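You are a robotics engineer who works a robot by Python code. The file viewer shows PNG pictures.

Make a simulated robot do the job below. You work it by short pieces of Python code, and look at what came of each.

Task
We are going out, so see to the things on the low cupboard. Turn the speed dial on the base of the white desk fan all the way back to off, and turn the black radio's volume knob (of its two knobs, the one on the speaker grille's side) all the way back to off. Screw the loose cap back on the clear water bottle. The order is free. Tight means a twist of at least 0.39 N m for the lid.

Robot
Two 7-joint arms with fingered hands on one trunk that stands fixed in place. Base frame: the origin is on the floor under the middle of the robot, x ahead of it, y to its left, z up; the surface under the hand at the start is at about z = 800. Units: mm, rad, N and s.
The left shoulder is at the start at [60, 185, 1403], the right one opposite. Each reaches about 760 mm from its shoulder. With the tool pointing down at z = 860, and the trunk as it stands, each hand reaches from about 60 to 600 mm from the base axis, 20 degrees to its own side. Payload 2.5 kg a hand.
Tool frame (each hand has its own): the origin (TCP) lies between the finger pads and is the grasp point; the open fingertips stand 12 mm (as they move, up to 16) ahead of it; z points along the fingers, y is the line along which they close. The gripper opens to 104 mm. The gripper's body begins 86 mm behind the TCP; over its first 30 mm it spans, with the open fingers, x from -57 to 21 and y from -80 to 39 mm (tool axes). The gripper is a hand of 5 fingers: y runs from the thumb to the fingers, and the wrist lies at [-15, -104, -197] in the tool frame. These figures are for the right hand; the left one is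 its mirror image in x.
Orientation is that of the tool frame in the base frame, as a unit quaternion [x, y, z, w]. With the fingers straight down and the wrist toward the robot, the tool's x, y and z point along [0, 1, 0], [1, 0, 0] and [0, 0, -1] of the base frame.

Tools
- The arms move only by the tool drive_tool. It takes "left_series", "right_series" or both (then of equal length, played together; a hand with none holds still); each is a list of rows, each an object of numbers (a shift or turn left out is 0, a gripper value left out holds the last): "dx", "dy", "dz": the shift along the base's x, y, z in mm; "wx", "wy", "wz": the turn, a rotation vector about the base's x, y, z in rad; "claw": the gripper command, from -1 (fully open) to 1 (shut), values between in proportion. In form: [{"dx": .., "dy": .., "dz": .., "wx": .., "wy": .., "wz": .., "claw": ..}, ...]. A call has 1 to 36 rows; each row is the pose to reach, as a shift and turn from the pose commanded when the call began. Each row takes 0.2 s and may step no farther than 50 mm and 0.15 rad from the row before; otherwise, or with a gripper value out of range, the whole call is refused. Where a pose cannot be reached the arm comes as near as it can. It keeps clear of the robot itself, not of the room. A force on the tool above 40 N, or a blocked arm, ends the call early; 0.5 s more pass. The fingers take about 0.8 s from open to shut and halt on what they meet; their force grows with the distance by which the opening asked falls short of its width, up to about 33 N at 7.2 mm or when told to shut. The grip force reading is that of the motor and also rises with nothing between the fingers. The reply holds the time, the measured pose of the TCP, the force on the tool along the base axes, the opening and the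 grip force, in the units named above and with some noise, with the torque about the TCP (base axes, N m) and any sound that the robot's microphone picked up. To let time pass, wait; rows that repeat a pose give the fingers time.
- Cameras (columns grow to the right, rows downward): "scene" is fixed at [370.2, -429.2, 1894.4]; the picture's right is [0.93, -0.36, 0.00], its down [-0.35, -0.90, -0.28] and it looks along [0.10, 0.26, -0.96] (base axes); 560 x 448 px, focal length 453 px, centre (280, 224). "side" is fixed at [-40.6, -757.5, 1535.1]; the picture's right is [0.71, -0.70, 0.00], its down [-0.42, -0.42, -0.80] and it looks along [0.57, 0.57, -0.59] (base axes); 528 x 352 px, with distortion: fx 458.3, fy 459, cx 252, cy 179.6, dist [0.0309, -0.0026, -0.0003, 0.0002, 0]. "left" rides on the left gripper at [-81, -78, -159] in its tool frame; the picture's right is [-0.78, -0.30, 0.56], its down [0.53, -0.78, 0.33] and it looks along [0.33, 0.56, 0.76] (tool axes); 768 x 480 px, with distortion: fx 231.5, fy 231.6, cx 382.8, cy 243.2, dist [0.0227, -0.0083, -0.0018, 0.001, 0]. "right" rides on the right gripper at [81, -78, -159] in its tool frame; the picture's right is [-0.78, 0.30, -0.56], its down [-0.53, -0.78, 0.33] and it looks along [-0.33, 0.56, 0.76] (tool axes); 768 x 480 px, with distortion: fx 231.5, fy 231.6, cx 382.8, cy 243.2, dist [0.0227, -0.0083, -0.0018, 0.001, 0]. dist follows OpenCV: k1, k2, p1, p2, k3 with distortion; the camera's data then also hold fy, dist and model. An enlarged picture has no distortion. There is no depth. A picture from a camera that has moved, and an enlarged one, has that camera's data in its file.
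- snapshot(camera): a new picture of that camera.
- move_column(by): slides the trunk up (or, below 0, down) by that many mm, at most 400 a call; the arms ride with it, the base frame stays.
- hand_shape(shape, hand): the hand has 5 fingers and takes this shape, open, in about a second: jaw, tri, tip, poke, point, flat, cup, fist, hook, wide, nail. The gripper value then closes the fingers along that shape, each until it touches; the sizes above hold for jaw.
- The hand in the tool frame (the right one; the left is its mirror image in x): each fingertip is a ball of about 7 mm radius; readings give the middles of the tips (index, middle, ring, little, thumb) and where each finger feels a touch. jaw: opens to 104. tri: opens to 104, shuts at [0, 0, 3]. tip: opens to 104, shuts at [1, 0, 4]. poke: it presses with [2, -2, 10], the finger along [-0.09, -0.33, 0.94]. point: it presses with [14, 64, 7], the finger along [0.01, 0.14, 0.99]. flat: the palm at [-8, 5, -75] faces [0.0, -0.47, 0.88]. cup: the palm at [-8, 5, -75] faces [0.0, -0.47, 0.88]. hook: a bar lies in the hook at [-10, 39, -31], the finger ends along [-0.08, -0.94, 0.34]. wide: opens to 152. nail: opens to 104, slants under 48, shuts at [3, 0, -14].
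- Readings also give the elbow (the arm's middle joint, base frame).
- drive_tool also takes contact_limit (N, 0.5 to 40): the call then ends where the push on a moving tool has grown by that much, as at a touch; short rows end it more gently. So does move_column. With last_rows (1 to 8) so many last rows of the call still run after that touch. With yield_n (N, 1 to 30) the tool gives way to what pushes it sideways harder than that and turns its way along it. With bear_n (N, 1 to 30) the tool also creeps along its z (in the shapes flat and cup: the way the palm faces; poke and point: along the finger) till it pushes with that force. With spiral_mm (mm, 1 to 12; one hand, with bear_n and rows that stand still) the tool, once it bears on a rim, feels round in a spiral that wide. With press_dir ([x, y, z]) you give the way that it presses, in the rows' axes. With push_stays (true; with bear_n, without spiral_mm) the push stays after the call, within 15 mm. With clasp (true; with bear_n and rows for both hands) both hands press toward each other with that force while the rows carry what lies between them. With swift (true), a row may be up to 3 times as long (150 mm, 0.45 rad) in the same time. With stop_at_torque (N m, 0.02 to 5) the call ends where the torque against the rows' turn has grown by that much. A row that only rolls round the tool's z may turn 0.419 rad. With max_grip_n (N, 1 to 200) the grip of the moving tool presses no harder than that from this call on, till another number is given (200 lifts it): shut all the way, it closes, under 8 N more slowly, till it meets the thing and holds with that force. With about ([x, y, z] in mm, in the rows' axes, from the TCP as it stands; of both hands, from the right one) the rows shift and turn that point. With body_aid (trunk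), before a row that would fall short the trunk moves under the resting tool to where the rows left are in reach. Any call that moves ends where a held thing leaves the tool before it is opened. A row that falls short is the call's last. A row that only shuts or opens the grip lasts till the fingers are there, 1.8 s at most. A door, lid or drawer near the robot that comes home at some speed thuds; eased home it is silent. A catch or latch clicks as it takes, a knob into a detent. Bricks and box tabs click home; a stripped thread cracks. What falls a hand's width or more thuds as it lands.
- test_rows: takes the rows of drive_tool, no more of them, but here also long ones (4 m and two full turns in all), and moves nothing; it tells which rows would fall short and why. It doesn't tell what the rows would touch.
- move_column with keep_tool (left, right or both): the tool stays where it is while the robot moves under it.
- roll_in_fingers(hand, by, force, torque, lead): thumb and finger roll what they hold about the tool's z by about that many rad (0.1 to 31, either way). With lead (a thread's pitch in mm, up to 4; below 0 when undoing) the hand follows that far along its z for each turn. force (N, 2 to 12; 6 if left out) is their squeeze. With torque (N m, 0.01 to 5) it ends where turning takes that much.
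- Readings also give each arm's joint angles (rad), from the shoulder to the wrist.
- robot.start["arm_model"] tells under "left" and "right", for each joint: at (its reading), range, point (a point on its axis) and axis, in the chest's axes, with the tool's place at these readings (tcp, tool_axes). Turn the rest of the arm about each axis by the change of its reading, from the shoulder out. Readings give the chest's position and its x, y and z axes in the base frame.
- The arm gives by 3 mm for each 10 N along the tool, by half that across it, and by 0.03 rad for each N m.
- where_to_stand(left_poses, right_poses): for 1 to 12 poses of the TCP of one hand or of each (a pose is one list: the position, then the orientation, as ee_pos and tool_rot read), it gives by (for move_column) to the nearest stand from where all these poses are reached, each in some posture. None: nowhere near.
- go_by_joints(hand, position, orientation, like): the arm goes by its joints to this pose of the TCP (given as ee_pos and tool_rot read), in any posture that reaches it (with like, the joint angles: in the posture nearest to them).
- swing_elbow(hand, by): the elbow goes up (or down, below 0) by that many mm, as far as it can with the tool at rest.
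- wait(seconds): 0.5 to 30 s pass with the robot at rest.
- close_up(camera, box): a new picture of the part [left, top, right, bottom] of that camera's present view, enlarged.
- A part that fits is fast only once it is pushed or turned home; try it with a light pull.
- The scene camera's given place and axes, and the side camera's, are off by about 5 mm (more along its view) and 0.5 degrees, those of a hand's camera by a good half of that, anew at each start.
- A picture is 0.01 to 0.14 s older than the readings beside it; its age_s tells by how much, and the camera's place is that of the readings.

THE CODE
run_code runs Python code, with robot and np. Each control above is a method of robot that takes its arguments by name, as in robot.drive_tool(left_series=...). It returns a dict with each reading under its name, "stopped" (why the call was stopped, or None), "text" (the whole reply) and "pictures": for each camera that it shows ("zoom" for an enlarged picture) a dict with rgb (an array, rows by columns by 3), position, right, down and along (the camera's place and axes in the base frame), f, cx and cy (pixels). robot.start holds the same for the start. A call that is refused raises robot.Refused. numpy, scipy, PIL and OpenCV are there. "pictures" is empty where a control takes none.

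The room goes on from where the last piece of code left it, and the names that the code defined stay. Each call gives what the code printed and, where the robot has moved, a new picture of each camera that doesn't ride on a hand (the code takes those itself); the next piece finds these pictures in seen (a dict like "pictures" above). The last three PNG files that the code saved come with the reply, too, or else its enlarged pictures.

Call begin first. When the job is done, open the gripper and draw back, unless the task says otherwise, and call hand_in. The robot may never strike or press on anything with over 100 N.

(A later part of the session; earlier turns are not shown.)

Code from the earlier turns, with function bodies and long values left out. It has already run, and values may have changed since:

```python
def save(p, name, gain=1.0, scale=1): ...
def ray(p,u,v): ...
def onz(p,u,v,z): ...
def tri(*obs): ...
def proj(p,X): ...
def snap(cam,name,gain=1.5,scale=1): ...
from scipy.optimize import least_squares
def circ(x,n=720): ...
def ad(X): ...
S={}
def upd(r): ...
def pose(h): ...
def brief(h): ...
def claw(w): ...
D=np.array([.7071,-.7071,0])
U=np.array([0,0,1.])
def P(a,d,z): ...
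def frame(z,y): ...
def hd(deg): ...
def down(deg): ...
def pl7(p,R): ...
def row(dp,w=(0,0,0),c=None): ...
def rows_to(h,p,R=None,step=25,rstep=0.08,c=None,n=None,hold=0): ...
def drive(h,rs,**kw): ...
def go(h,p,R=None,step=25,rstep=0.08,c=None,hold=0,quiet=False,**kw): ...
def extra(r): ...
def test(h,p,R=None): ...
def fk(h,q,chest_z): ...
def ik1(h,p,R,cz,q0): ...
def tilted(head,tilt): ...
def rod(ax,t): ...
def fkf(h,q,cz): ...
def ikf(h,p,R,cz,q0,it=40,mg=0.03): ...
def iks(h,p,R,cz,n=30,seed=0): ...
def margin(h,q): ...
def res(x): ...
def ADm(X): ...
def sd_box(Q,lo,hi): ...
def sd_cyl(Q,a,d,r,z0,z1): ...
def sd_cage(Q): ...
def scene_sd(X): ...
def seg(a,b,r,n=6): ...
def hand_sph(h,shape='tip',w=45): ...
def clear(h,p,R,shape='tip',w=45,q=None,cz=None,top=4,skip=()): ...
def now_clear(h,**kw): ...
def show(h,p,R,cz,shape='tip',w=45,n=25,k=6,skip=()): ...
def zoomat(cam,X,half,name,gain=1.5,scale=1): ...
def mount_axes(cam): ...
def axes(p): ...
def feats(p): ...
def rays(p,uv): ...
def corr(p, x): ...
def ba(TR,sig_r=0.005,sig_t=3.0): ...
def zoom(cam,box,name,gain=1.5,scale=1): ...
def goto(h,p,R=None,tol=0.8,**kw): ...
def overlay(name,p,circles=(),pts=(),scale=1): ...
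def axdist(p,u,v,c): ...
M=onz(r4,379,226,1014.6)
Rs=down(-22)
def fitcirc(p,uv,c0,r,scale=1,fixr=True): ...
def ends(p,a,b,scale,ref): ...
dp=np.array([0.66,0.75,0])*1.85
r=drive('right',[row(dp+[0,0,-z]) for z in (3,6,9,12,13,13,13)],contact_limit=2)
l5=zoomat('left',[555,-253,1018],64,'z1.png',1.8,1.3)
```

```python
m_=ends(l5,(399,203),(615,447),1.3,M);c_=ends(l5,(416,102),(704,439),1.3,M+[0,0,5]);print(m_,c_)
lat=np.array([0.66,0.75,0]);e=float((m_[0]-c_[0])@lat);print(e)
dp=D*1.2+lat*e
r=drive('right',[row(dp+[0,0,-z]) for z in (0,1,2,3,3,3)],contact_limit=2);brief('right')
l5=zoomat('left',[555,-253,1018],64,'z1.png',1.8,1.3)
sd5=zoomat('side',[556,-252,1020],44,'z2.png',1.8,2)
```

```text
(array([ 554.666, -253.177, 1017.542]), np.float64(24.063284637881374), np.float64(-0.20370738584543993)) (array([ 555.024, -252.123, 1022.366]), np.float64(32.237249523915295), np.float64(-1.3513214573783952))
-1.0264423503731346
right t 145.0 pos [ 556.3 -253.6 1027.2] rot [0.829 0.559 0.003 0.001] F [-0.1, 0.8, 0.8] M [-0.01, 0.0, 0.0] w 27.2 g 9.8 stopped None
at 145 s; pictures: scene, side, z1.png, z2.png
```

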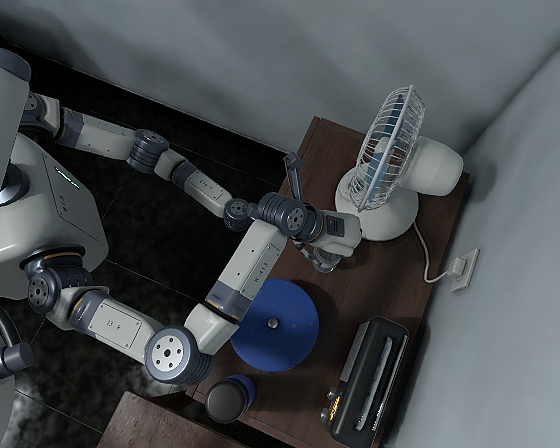

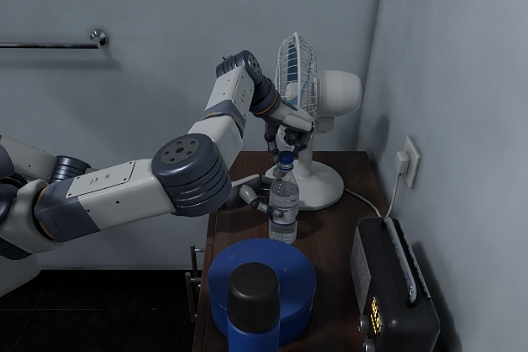

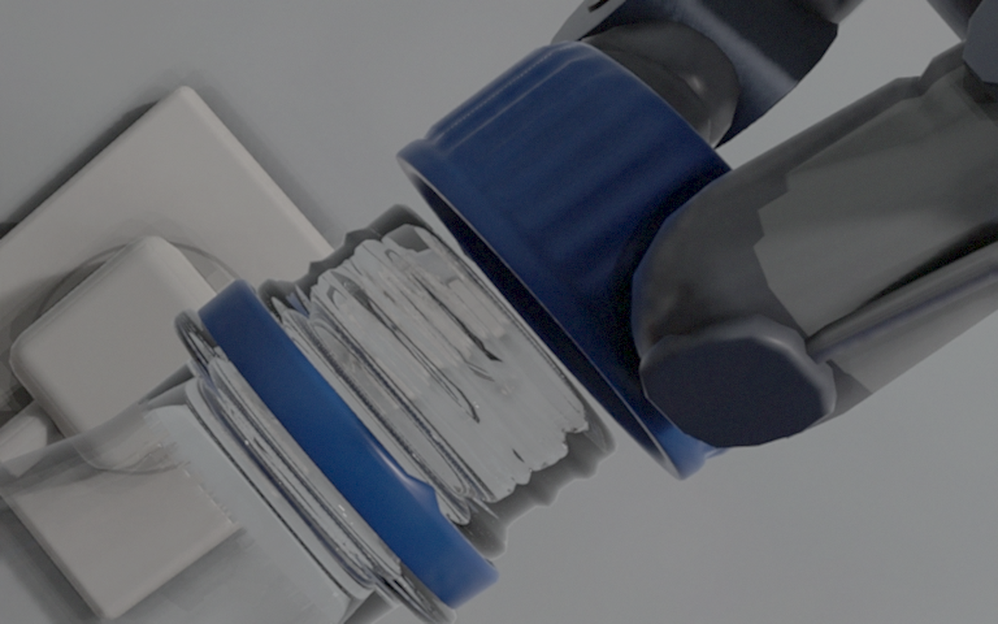

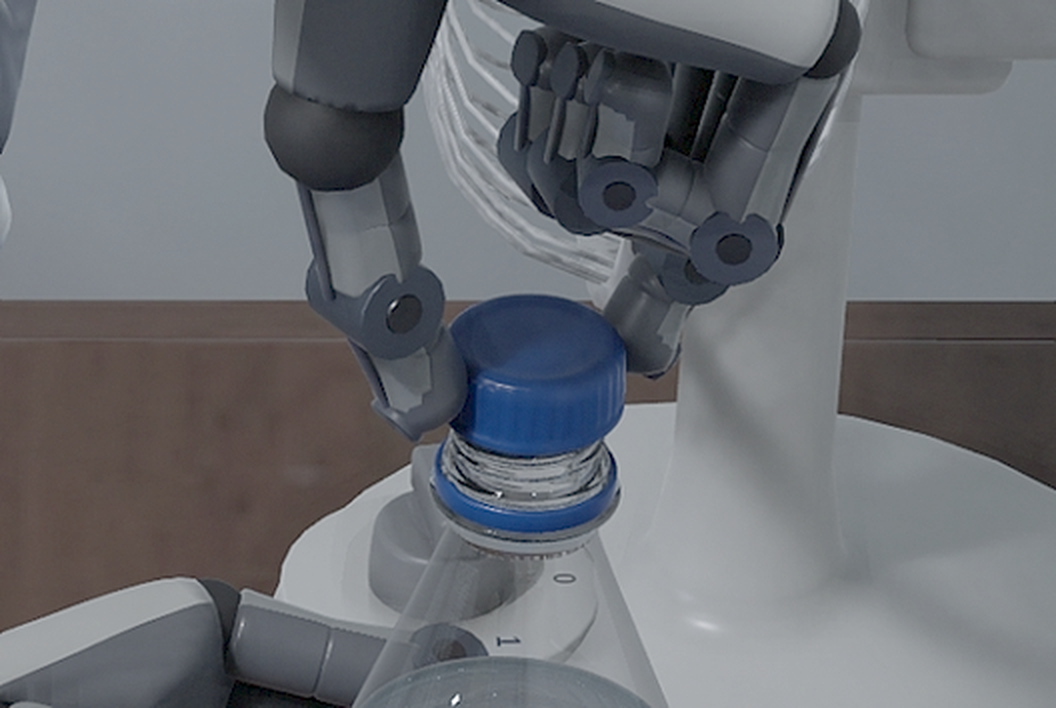

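```python
dp=-D*0.7
r=drive('right',[row(dp+[0,0,-z]) for z in np.arange(0.5,16,0.75)],contact_limit=3);brief('right');extra(r)
r=upd(robot.wait(seconds=0.6));brief('right');extra(r)
l5=zoomat('left',[555,-253,1015],64,'z1.png',1.8,1.3)
sd5=zoomat('side',[556,-252,1020],44,'z2.png',1.8,2)
```

```text
right t 151.2 pos [ 554.1 -252.2 1018.2] rot [0.829 0.559 0.003 0.001] F [-0.4, -0.3, 1.0] M [-0.02, 0.03, 0.0] w 26.7 g 9.6 stopped stopped in row 16 (right hand): the force on the tool changed by as much as was asked; the commanded pose now lies on the row's line, as far along as the tool got
   > left_touch: [[-5.4, 27.5, 1.5], [12.1, 27.9, 2.4], [27.7, 27.2, 1.3], [43.3, 23.8, -9.0], [0.0, -32.4, 1.3]]
   > right_touch: [[1.0, 15.2, 2.7], -, -, -, [0.5, -17.4, 1.7]]
   > right joints allow a turn about the tool's z of: [1.396, -1.745]
   > stopped in row 16 (right hand): the force on the tool changed by as much as was asked; the commanded pose now lies on the row's line, as far along as the tool got
right t 151.8 pos [ 554.2 -252.1 1018.2] rot [0.829 0.559 0.003 0.001] F [0.4, 0.0, 2.2] M [-0.01, 0.02, 0.0] w 26.7 g 10.2 stopped None
   > left_mean force: [0.6, 0.26, 0.36]
   > left_touch: [[-6.3, 27.5, 1.7], [11.1, 27.7, 3.4], [28.2, 26.8, 0.5], [43.6, 24.0, -8.7], [-0.1, -33.3, 1.5]]
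   > right_mean force: [0.44, -0.53, 1.23]
   > right_touch: [[1.0, 15.5, 2.7], -, -, -, [0.1, -17.8, 2.2]]
at 152 s; pictures: scene, side, z1.png, z2.png
```

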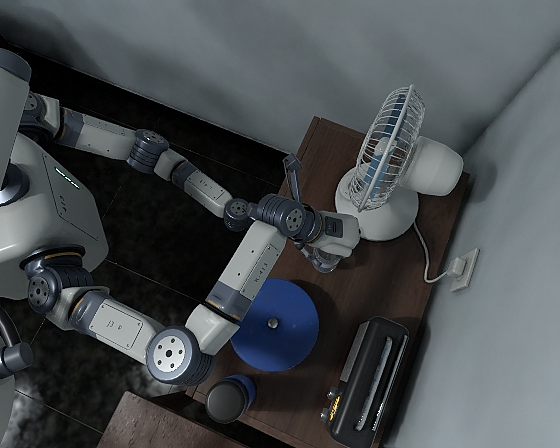

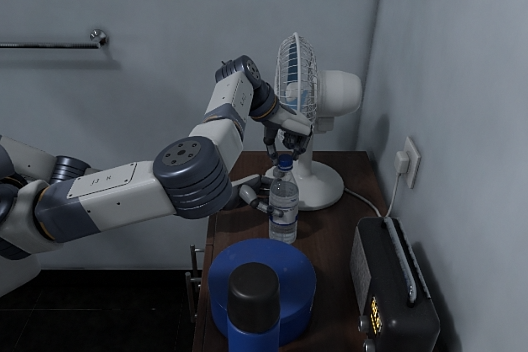

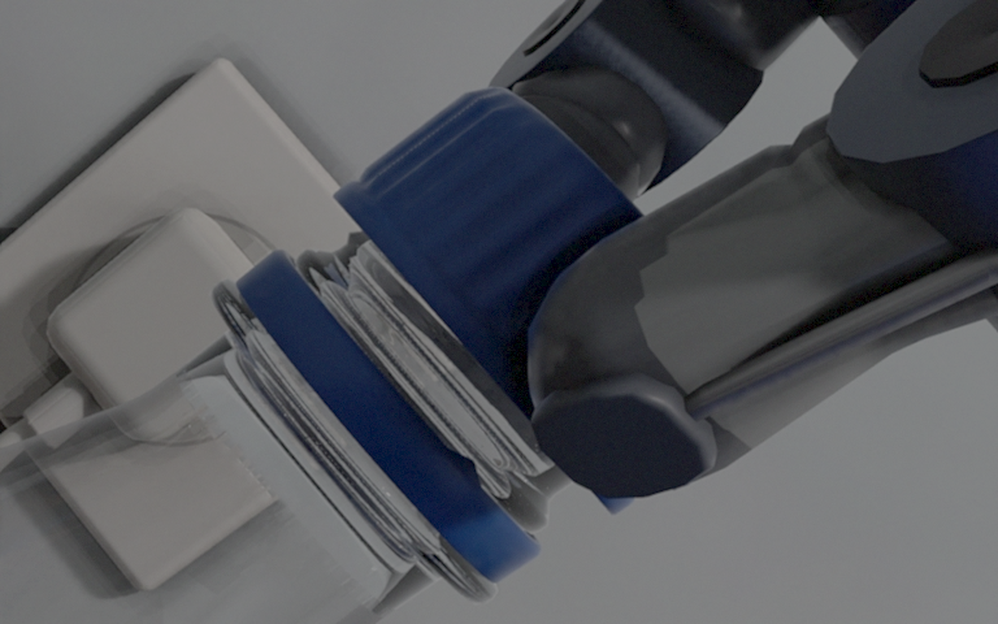

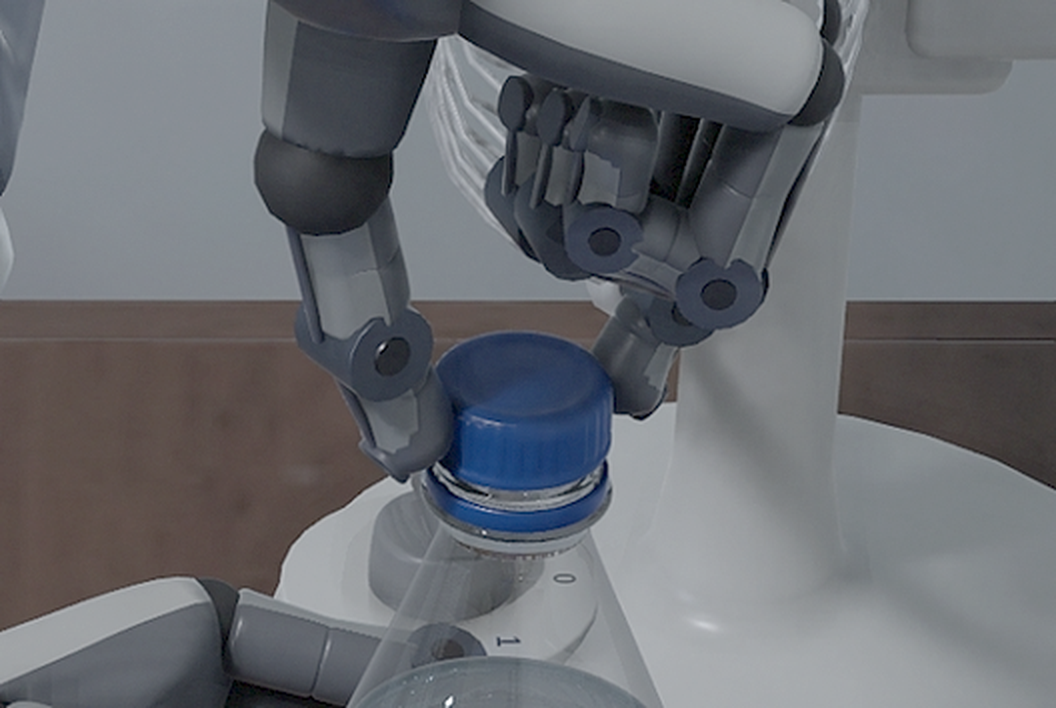

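```python
r=upd(robot.roll_in_fingers(hand='right',by=2.0,force=6,torque=0.15,lead=3.0));brief('right');extra(r)
print(S['right_fingertips'])
l5=zoomat('left',[555,-253,1012],64,'z1.png',1.8,1.3)
sd5=zoomat('side',[556,-252,1020],44,'z2.png',1.8,2)
```

```text
right t 163.2 pos [ 555.8 -251.4 1016.1] rot [0.829 0.559 0.003 0.001] F [-0.5, -0.6, -0.1] M [-0.02, -0.01, -0.01] w 33.2 g 0.0 stopped None
   > left_touch: [[-4.6, 26.2, 2.5], [10.6, 28.2, 2.1], [26.5, 27.4, 0.9], [42.5, 23.9, -8.7], [0.1, -32.2, 2.0]]
   > fingers rolled: 2.042
   > strokes: 4
[[5.9, 23.7, 4.1], [-9.0, -2.4, -51.7], [-24.7, -6.6, -58.4], [-37.6, -5.9, -66.5], [-5.9, -24.5, 2.9]]
at 164 s; pictures: scene, side, z1.png, z2.png
```

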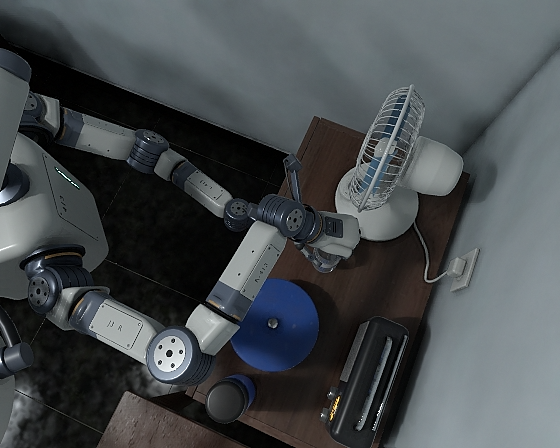

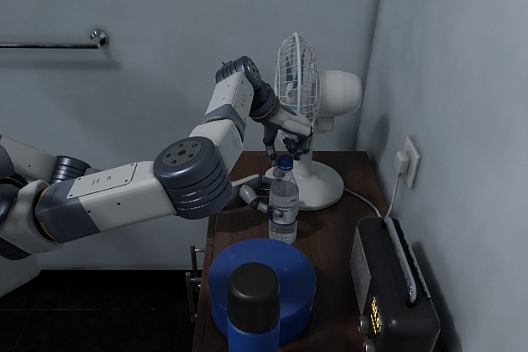

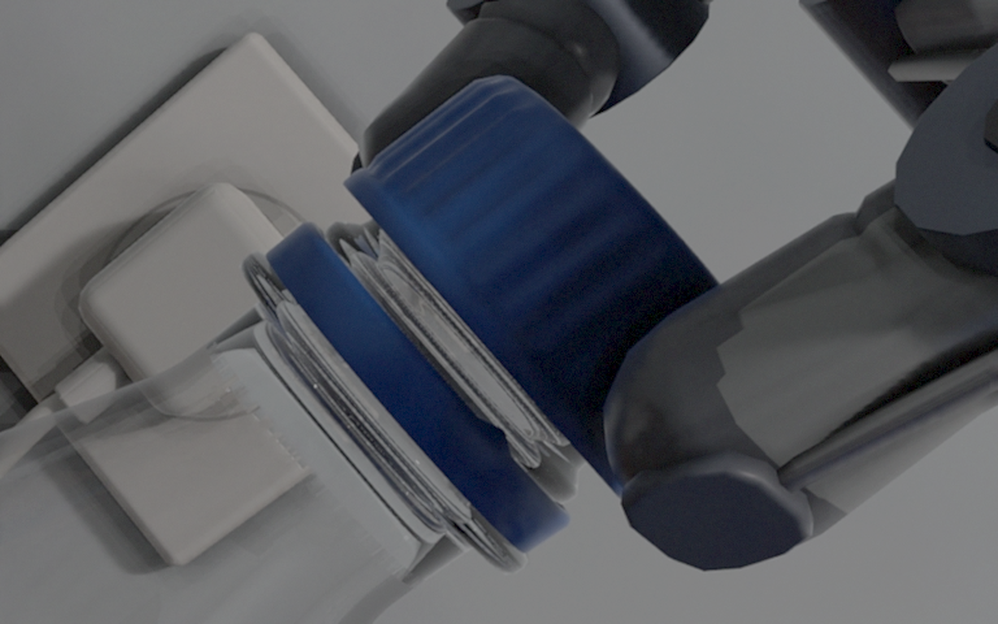

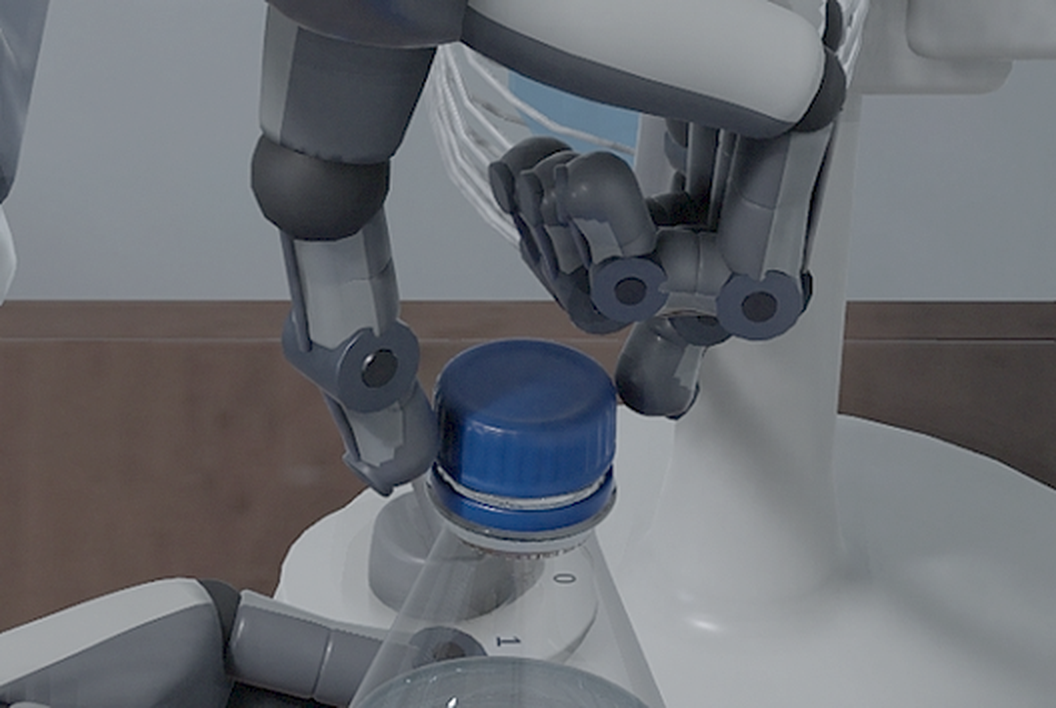

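```python
r=upd(robot.roll_in_fingers(hand='right',by=9.0,force=8,torque=0.15,lead=3.0));brief('right');extra(r)
print(S['right_fingertips'])
l5=zoomat('left',[555,-253,1012],64,'z1.png',1.8,1.3)
l6=zoom('left',[300,150,560,400],'z2.png',1.8,1.3)
```

```text
right t 210.1 pos [ 555.8 -248.8 1016.7] rot [0.864 0.502 0.021 0.001] F [0.3, 0.3, -0.5] M [0.0, 0.04, 0.01] w 56.4 g 0.1 stopped the twist at the wrist rose to the torque asked for
   > left_mean force: [0.04, -0.25, 0.19]
   > left_touch: [[-6.4, 25.5, 1.7], [10.3, 27.0, 2.2], [26.2, 26.2, 0.9], [42.2, 23.8, -9.7], [0.6, -33.0, 1.1]]
   > right_mean force: [0.06, 0.27, -0.02]
   > fingers rolled: 5.079
   > strokes: 7
   > stopped: the twist at the wrist rose to the torque asked for
[[0.8, 35.9, 4.1], [-8.7, -3.9, -47.2], [-25.2, -7.2, -56.2], [-35.7, -8.4, -62.0], [0.3, -35.8, 2.3]]
at 211 s; pictures: scene, side, z1.png, z2.png
```

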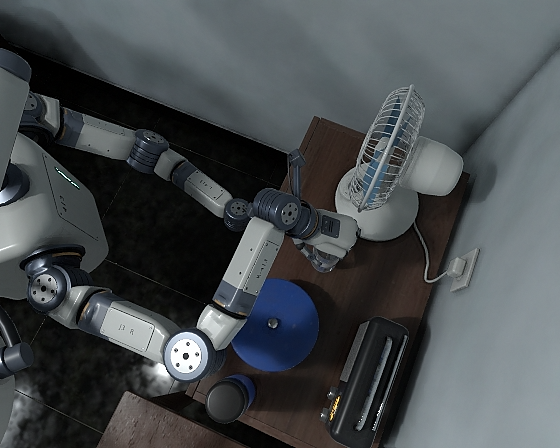

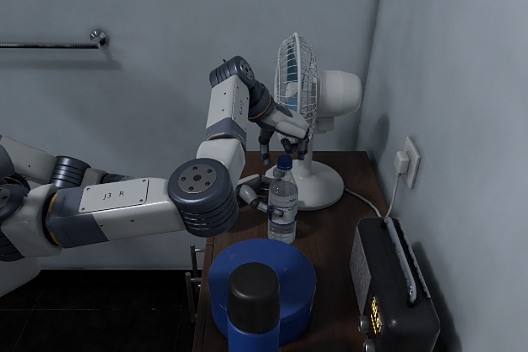

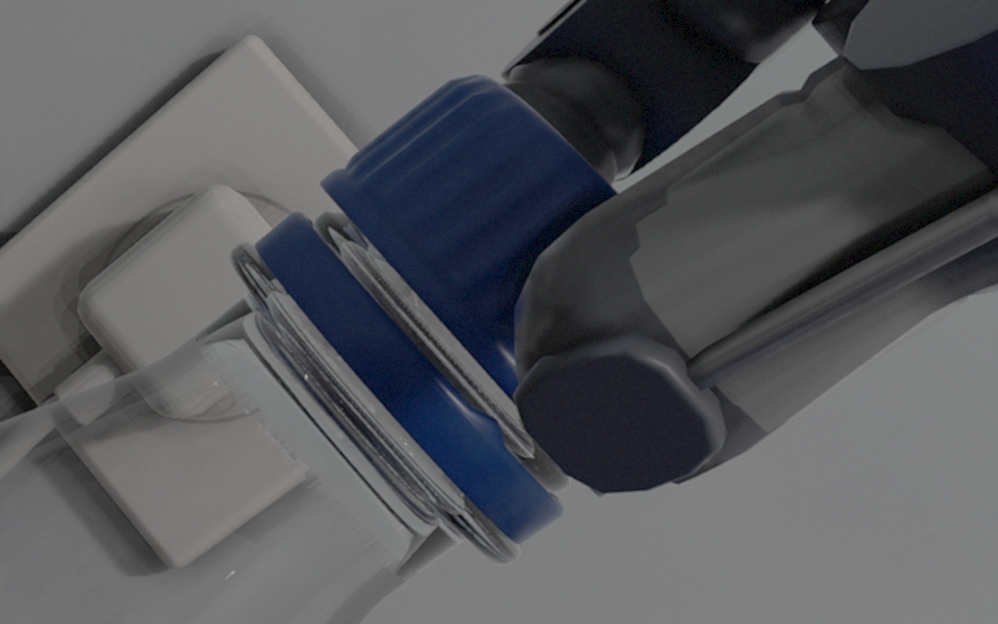

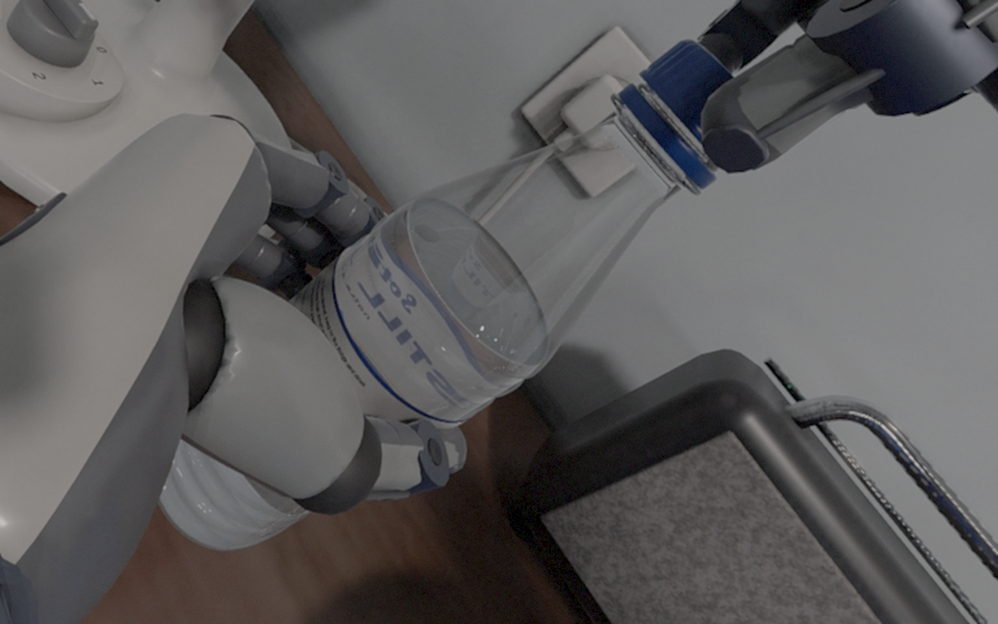

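```python
sd5=zoomat('side',[556,-252,1020],44,'z1.png',1.8,2)
sd6=zoomat('side',[556,-254,905],80,'z2.png',1.6,2)
r5=zoom('right',[310,235,450,355],'z3.png',1.8,1.3)
p,R=pose('right');print(R.as_matrix())
overlay('z3.png',r5,[([555,-251,1019],U,15)],[p],1.3)
brief('left')
```

```text
[[ 0.495  0.868  0.037]
 [ 0.868 -0.495  0.019]
 [ 0.035  0.023 -0.999]]
left t 210.1 pos [ 558.7 -254.1  900.1] rot [ 0.441  0.625 -0.37   0.527] F [2.1, 0.4, 0.0] M [0.07, -0.12, 0.01] w 47.9 g 21.6 stopped the twist at the wrist rose to the torque asked for
at 213 s; pictures: z1.png, z2.png, z3.png
```

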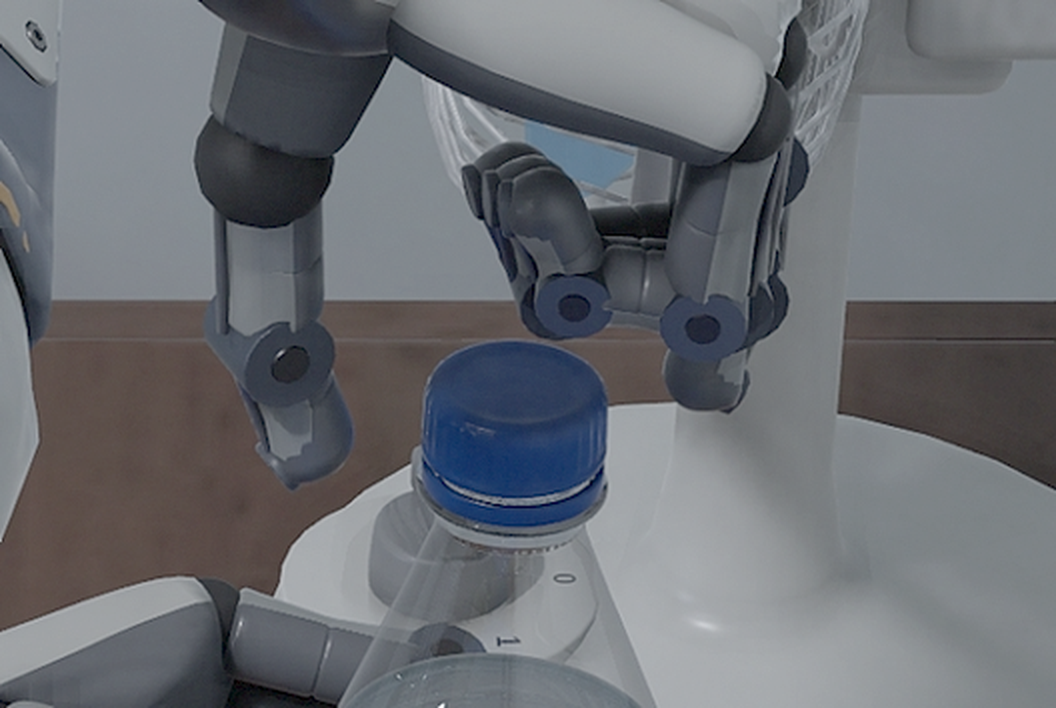

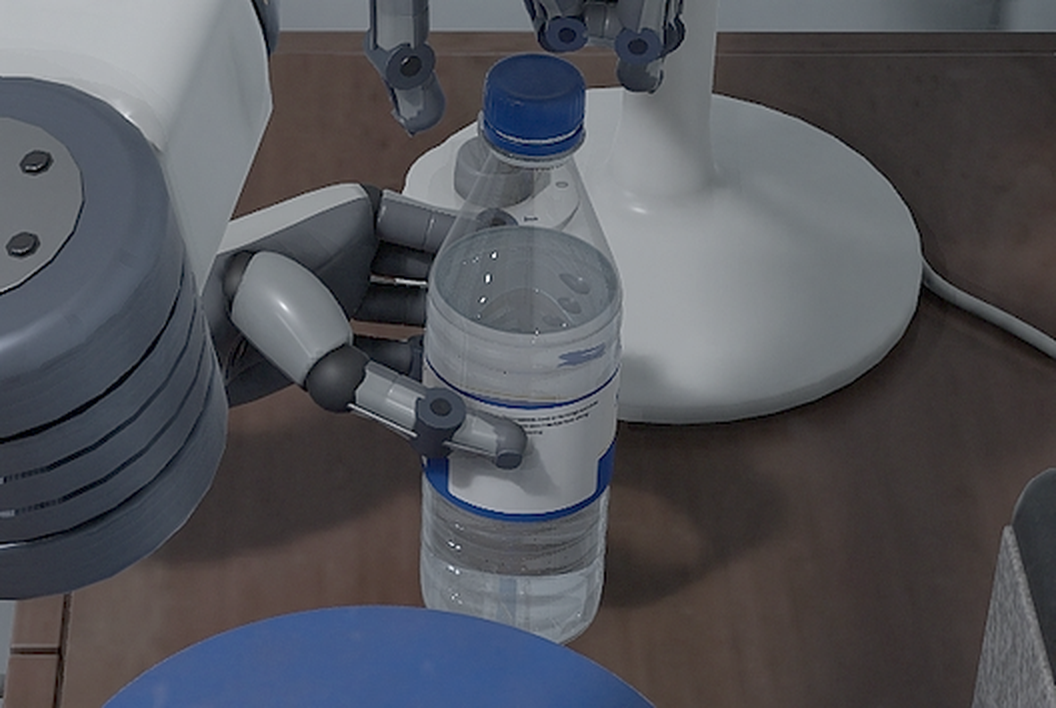

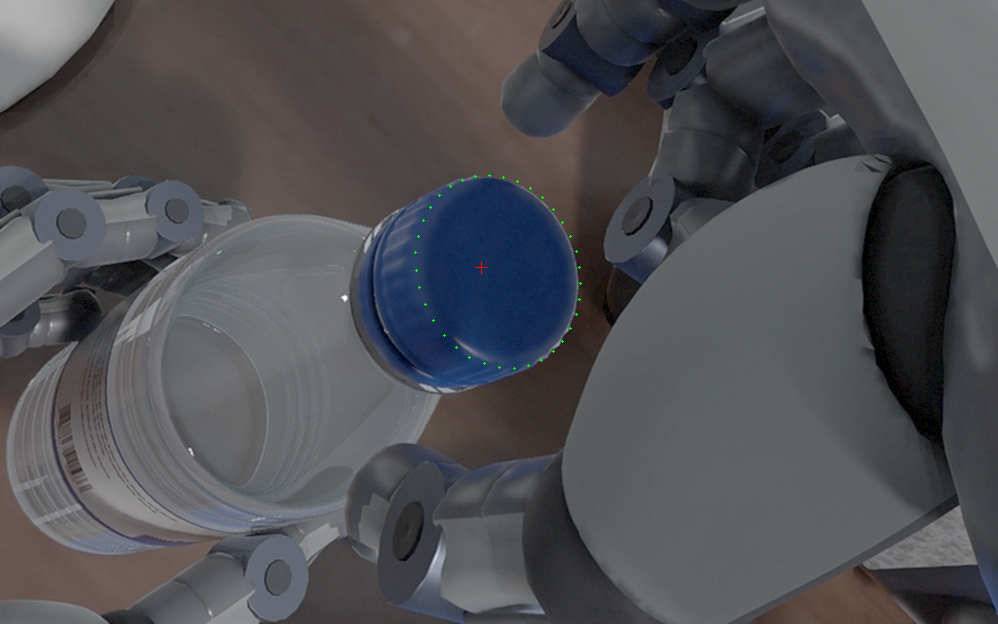

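```python
Ccap=np.array([554.8,-250.8,1015.5])
go('right',pose('right')[0],None,c=claw(42),hold=2,quiet=True)
go('right',Ccap,down(-18),step=3,rstep=0.05,hold=3,contact_limit=3)
r=drive('right',[row([0,0,0],c=1)]*3,max_grip_n=6);brief('right');extra(r)
r=drive('right',[row([0,0,0],c=1)]*3,max_grip_n=30);brief('right');extra(r);print(S['right_fingertips'])
l5=zoomat('left',[555,-253,1012],64,'z1.png',1.8,1.3)
r5=zoom('right',[310,235,450,355],'z2.png',1.8,1.3)
```

```text
right t 218.6 pos [ 554.7 -250.2 1015.4] rot [ 0.809  0.588  0.001 -0.004] F [0.7, -0.1, -0.2] M [0.02, 0.0, 0.01] w 42.4 g 0.1 stopped None
   elbow [246.3, -380.2, 1152.9] q [1.768, 0.88, -1.497, 1.555, 1.162, -1.435, 0.984] chest z 1113.7
   > left_mean force: [0.89, 0.42, 0.05]
   > left_touch: [[-5.0, 25.9, 2.1], [10.2, 26.7, 2.2], [26.4, 26.0, 1.4], [42.6, 23.8, -10.8], [-0.4, -33.5, 1.0]]
   > right_mean force: [-0.26, 0.47, 0.06]
   > right joints allow a turn about the tool's z of: [1.571, -1.571]
right t 220.5 pos [ 554.8 -250.1 1015.2] rot [ 0.809  0.588  0.001 -0.004] F [0.3, 0.1, 0.1] M [-0.01, -0.04, 0.0] w 27.8 g 5.4 stopped None
   > left_mean force: [0.15, 0.46, 0.42]
   > left_touch: [[-4.1, 26.0, 1.7], [10.8, 26.9, 1.9], [27.4, 25.2, 0.8], [42.5, 24.1, -9.9], [0.1, -33.2, 1.0]]
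   > right_mean force: [0.45, -0.36, 0.05]
   > right_touch: [[0.8, 14.9, 3.6], -, -, -, [0.3, -17.2, 2.2]]
   > right joints allow a turn about the tool's z of: [1.571, -1.571]
right t 221.3 pos [ 554.5 -249.7 1015.4] rot [ 0.809  0.588  0.001 -0.004] F [-0.8, 0.5, 0.2] M [0.01, 0.0, 0.0] w 23.4 g 29.7 stopped None
   > left_mean force: [0.49, 0.41, 0.3]
   > left_touch: [[-5.2, 26.8, 1.7], [10.9, 25.7, 1.9], [27.1, 26.2, 1.4], [41.5, 23.6, -10.7], [0.2, -32.8, 1.4]]
   > right_mean force: [0.48, 0.08, -0.07]
   > right_touch: [[0.4, 16.1, 3.1], -, -, -, [-0.5, -14.9, 1.3]]
   > right joints allow a turn about the tool's z of: [1.571, -1.571]
[[0.2, 19.3, 4.1], [-9.2, -1.6, -58.1], [-25.2, -4.2, -65.3], [-37.1, -5.9, -70.2], [-0.3, -19.5, 2.4]]
at 222 s; pictures: scene, side, z1.png, z2.png
```

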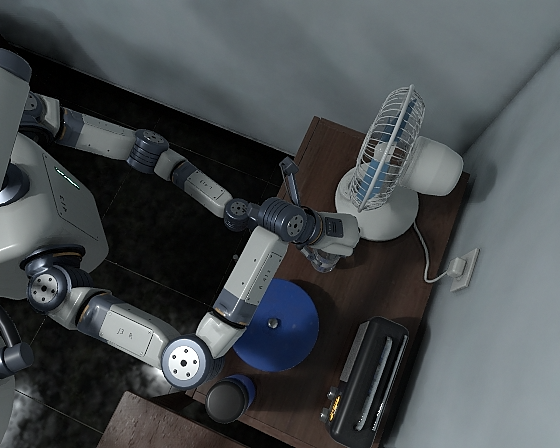

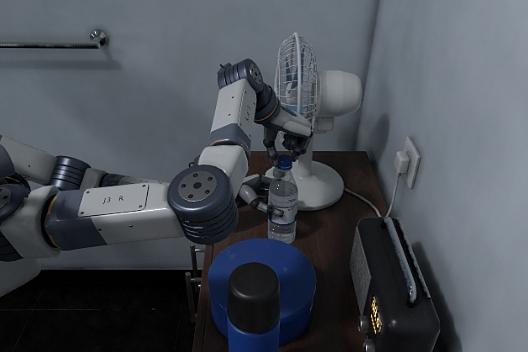

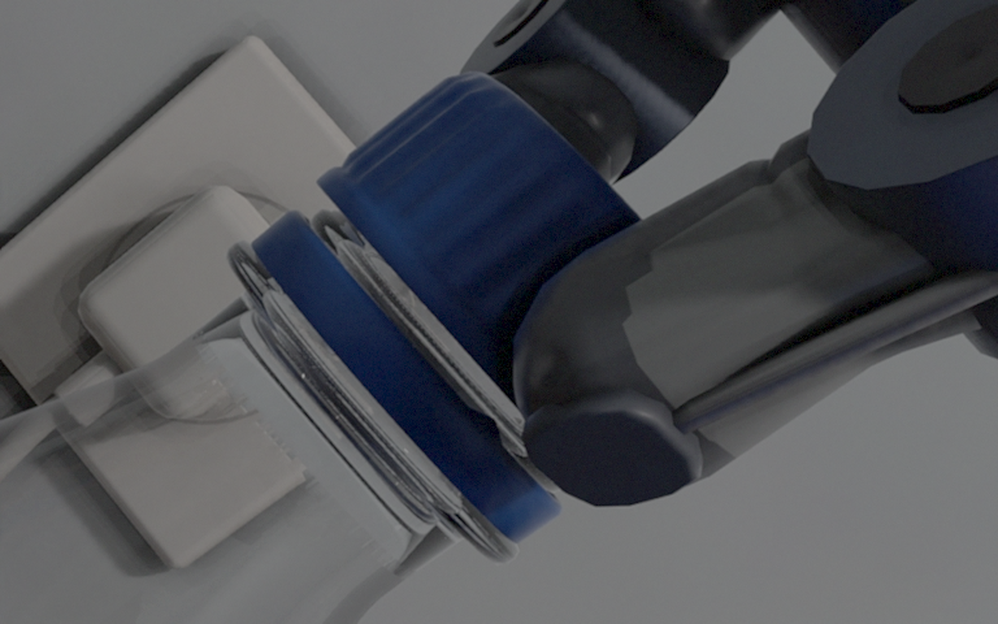

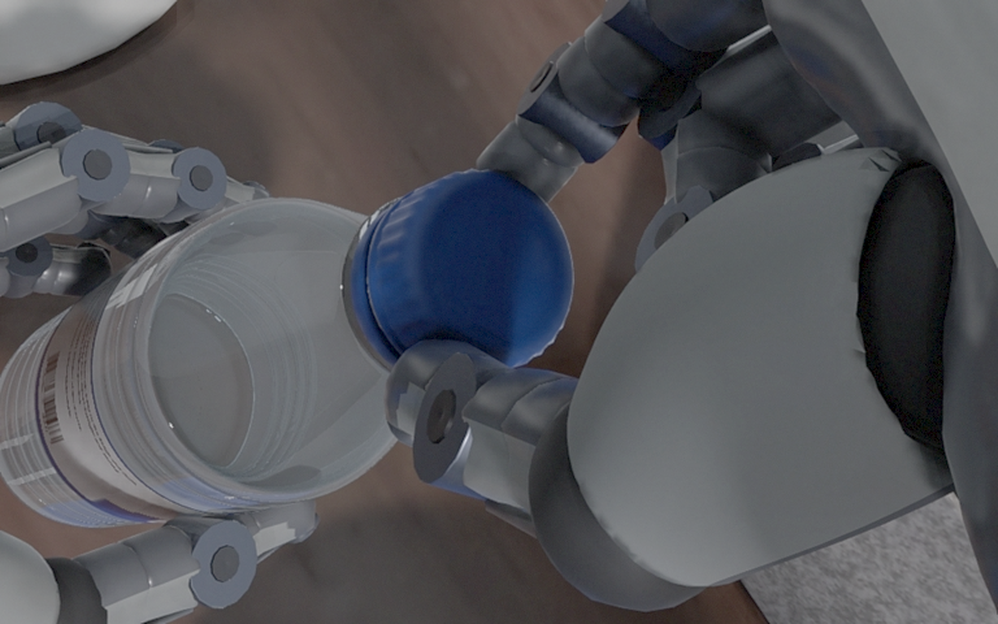

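```python
def heading(h): y=pose(h)[1].as_matrix()[:,1];return np.degrees(np.arctan2(y[1],y[0]))
for i in range(14):
    r=drive('right',[row([0,0,0],[0,0,-0.02]),row([0,0,0],[0,0,-0.04]),row([0,0,0],[0,0,-0.04])],stop_at_torque=0.3)
    print(i,round(heading('right'),1),S['right_ee_pos'],S['right_force'],S['right_moment'],S['left_moment'],S['right_grip_width'],S['stopped'],[l for l in r['text'].split('\n') if 'sound' in l or 'hear' in l])
    if S['right_moment'][2]>0.46 or r['stopped'] or heading('right')<-50: break
extra(r);print(S['right_fingertips'])
l5=zoomat('left',[555,-253,1012],64,'z1.png',1.8,1.3)
r5=zoom('right',[310,235,450,355],'z2.png',1.8,1.3)
l6=zoom('left',[300,150,560,400],'z3.png',1.8,1.3)
```

```text
0 -20.4 [553.6, -252.5, 1013.9] [1.7, 0.7, 0.0] [-0.03, -0.06, 0.07] [0.08, -0.18, -0.05] 23.4 None []
1 -22.4 [553.8, -252.1, 1013.9] [1.9, 1.1, -0.4] [-0.04, -0.04, 0.03] [0.11, -0.15, -0.07] 23.3 None []
2 -24.5 [553.9, -250.4, 1016.2] [1.4, 0.7, -0.2] [-0.02, -0.06, 0.04] [0.09, -0.08, -0.06] 23.0 None []
3 -27.1 [554.1, -250.6, 1016.3] [2.3, 0.1, -0.7] [-0.03, -0.08, 0.12] [0.07, -0.08, -0.07] 23.1 None []
4 -29.1 [554.0, -250.5, 1015.9] [1.3, -0.9, 0.0] [0.01, -0.12, 0.18] [0.08, -0.1, -0.16] 23.1 None []
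5 -31.1 [553.9, -250.0, 1016.5] [2.0, 0.4, -1.6] [-0.01, -0.09, 0.28] [0.05, -0.15, -0.28] 23.1 None []
6 -33.3 [553.8, -250.2, 1016.3] [1.8, 0.6, -1.0] [-0.01, -0.08, 0.32] [0.04, -0.11, -0.33] 22.8 None []
7 -35.6 [553.9, -250.2, 1016.6] [2.6, 0.7, -1.6] [-0.03, -0.1, 0.41] [0.02, -0.13, -0.39] 22.5 None []
8 -37.7 [554.3, -249.8, 1014.3] [1.5, 0.8, -1.2] [0.0, -0.05, 0.45] [0.04, -0.15, -0.41] 22.5 None []
9 -40.2 [554.0, -249.3, 1014.6] [1.7, -0.2, -1.1] [-0.02, -0.06, 0.46] [0.04, -0.14, -0.44] 22.4 None []
10 -42.2 [554.6, -250.4, 1016.2] [2.1, -0.5, -0.3] [-0.01, -0.08, 0.44] [0.03, -0.09, -0.51] 22.5 None []
11 -44.4 [554.2, -250.8, 1016.1] [2.6, 0.2, -0.7] [0.0, -0.06, 0.49] [0.02, -0.15, -0.5] 22.5 None []
   > left_touch: [[-5.8, 26.2, 1.4], [11.4, 26.5, 2.1], [27.7, 26.5, 1.1], [42.1, 25.0, -9.6], [-0.3, -32.4, 2.9]]
   > right_touch: [[0.9, 15.8, 4.1], -, -, -, [-0.1, -15.2, 2.2]]
   > right joints allow a turn about the tool's z of: [1.047, -2.094]
[[2.3, 19.9, 3.5], [-9.2, -1.6, -58.1], [-25.2, -4.2, -65.3], [-37.1, -5.9, -70.2], [-0.6, -18.8, 2.1]]
at 236 s; pictures: scene, side, z1.png, z2.png, z3.png
```

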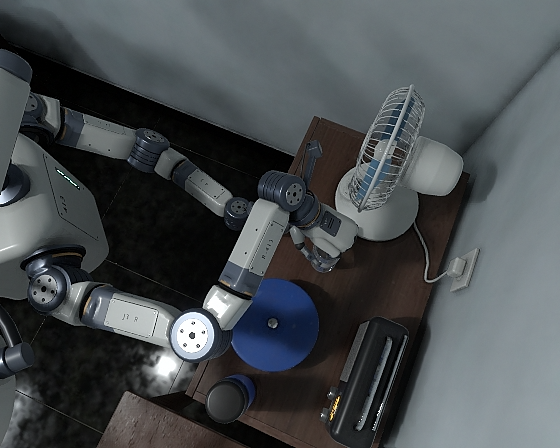

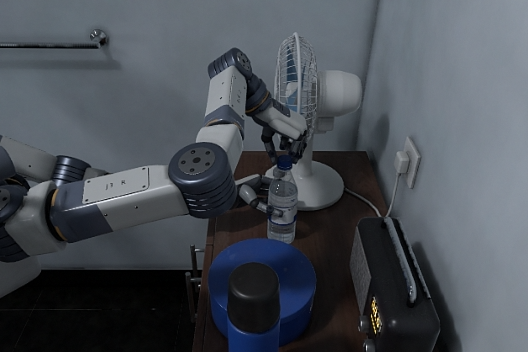

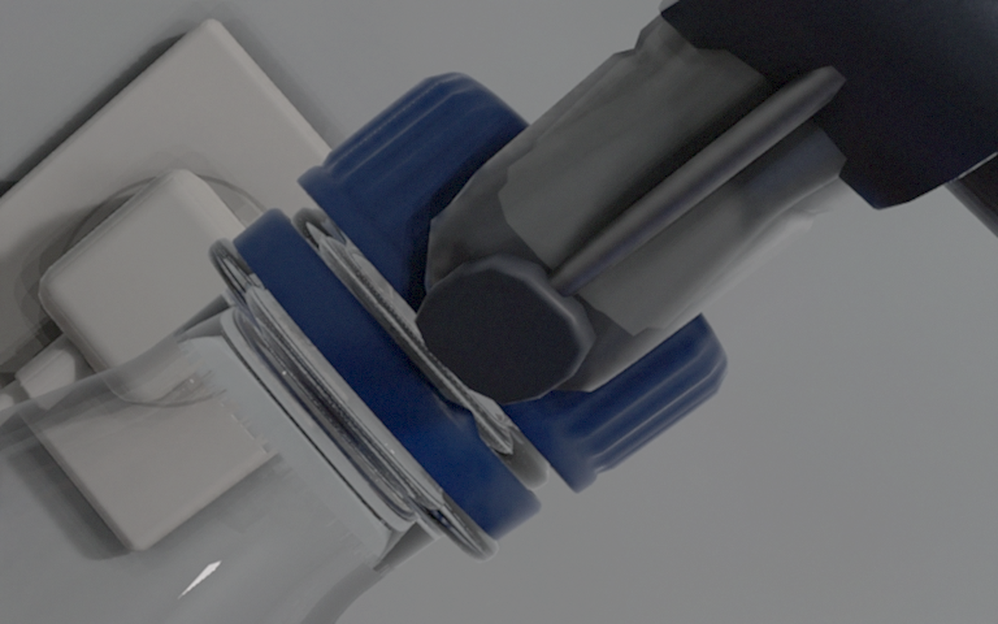

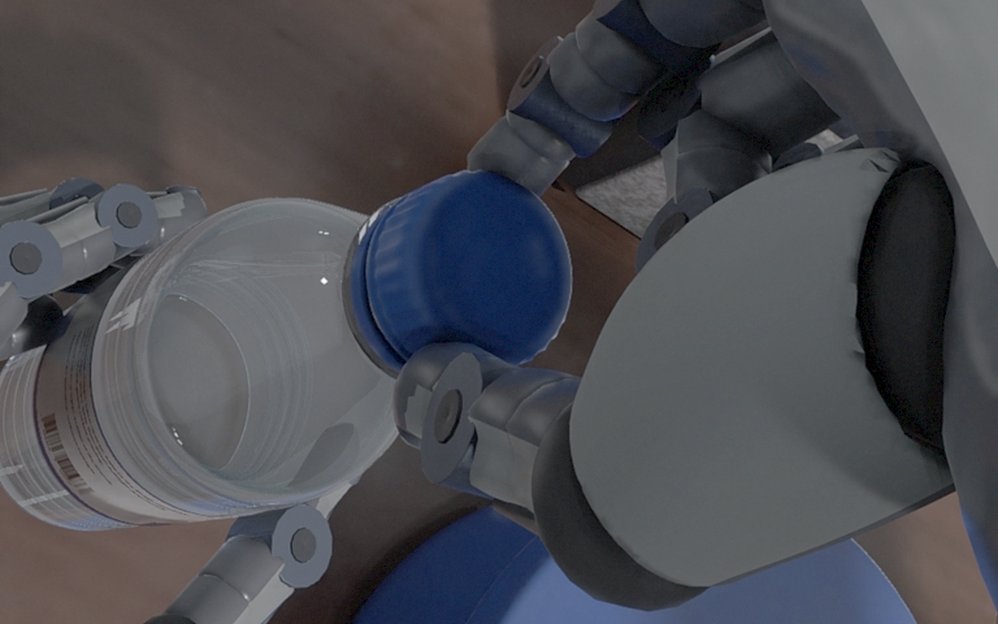

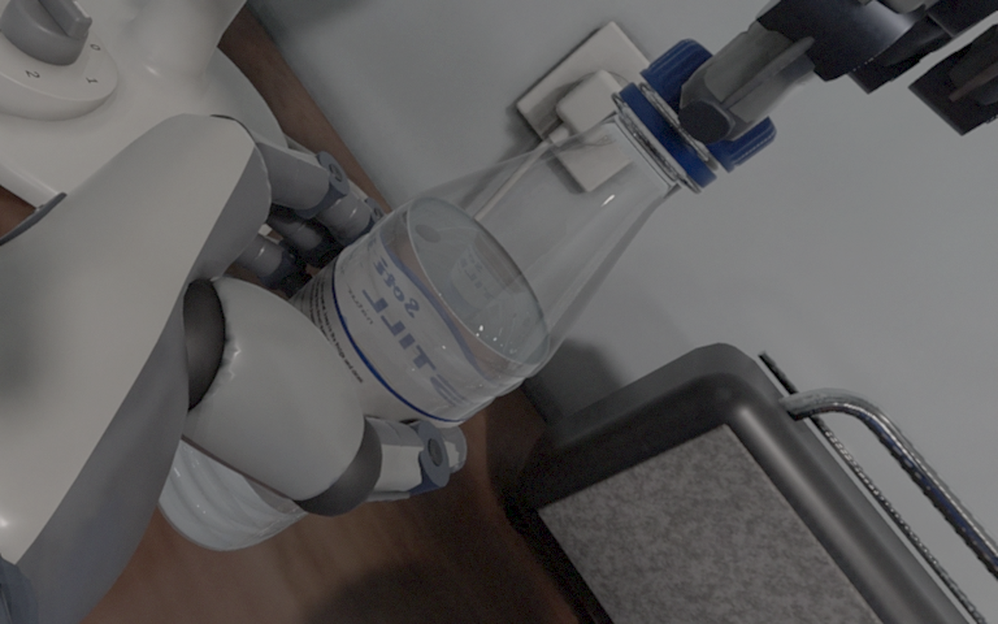

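```python
ms=[]
for i in range(5):
    r=upd(robot.wait(seconds=0.5));ms.append([S['right_moment'][2],S['left_moment'][2]])
print(ms,np.mean(ms,0))
r=drive('right',[row([0,0,0],[0,0,0.02]),row([0,0,0],[0,0,0.04]),row([0,0,0],[0,0,0.05]),row([0,0,0],[0,0,0.05])]);brief('right')
r=drive('right',[row([0,0,0],c=claw(46))]*4);brief('right');extra(r)
p,R=pose('right')
go('right',p+[0,0,35],R,step=8,contact_limit=4)
go('right',[500,-290,1110],down(-25),step=20)
l5=zoomat('left',[555,-253,1012],64,'z1.png',1.8,1.3)
sd5=zoomat('side',[556,-252,1020],44,'z2.png',1.8,2)
```

```text
[[0.52, -0.49], [0.51, -0.51], [0.54, -0.52], [0.55, -0.51], [0.49, -0.55]] [ 0.522 -0.516]
right t 241.7 pos [ 552.7 -249.  1013.9] rot [0.913 0.409 0.001 0.   ] F [2.8, -0.4, -1.9] M [-0.07, -0.12, 0.43] w 22.6 g 30.4 stopped None
right t 244.1 pos [ 552.2 -249.5 1014.1] rot [ 0.915  0.403  0.001 -0.001] F [0.2, 0.8, 0.5] M [-0.04, 0.04, 0.01] w 46.2 g 0.1 stopped None
   > left_mean force: [0.57, -0.03, 0.15]
   > left_touch: [[-6.3, 27.0, 2.6], [11.6, 26.9, 2.5], [27.1, 26.1, 1.6], [40.5, 24.3, -10.5], [0.1, -32.9, 1.4]]
   > right_mean force: [0.5, 0.0, -0.89]
   > right joints allow a turn about the tool's z of: [1.222, -2.094]
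right t 245.9 pos [ 553.5 -250.3 1050.1] rot [ 0.915  0.403  0.001 -0.001] F [0.2, -1.0, 0.6] M [0.01, 0.03, 0.02] w 46.2 g 0.1 stopped None
   elbow [267.7, -347.1, 1174.3] q [1.859, 0.705, -1.517, 1.414, 1.105, -1.731, 1.337] chest z 1111.7
   > left_touch: [[-5.7, 26.1, 2.3], [10.9, 26.5, 1.5], [27.4, 25.9, 0.9], [41.2, 24.4, -10.3], [-0.7, -32.9, 1.3]]
   > right joints allow a turn about the tool's z of: [1.047, -1.92]
right t 247.4 pos [ 499.9 -290.9 1110.6] rot [ 0.842  0.539 -0.002  0.001] F [-0.1, -0.9, 1.1] M [-0.06, 0.02, 0.04] w 46.2 g 0.1 stopped None
   elbow [217.1, -398.6, 1185.8] q [1.977, 0.967, -1.415, 1.602, 1.251, -1.724, 0.963] chest z 1115.0
   > left_touch: [[-5.9, 25.8, 2.9], [10.8, 27.1, 1.8], [27.2, 25.9, 0.9], [40.8, 24.0, -10.4], [-0.2, -31.7, 1.9]]
   > right joints allow a turn about the tool's z of: [1.571, -1.92]
at 248 s; pictures: scene, side, z1.png, z2.png
```

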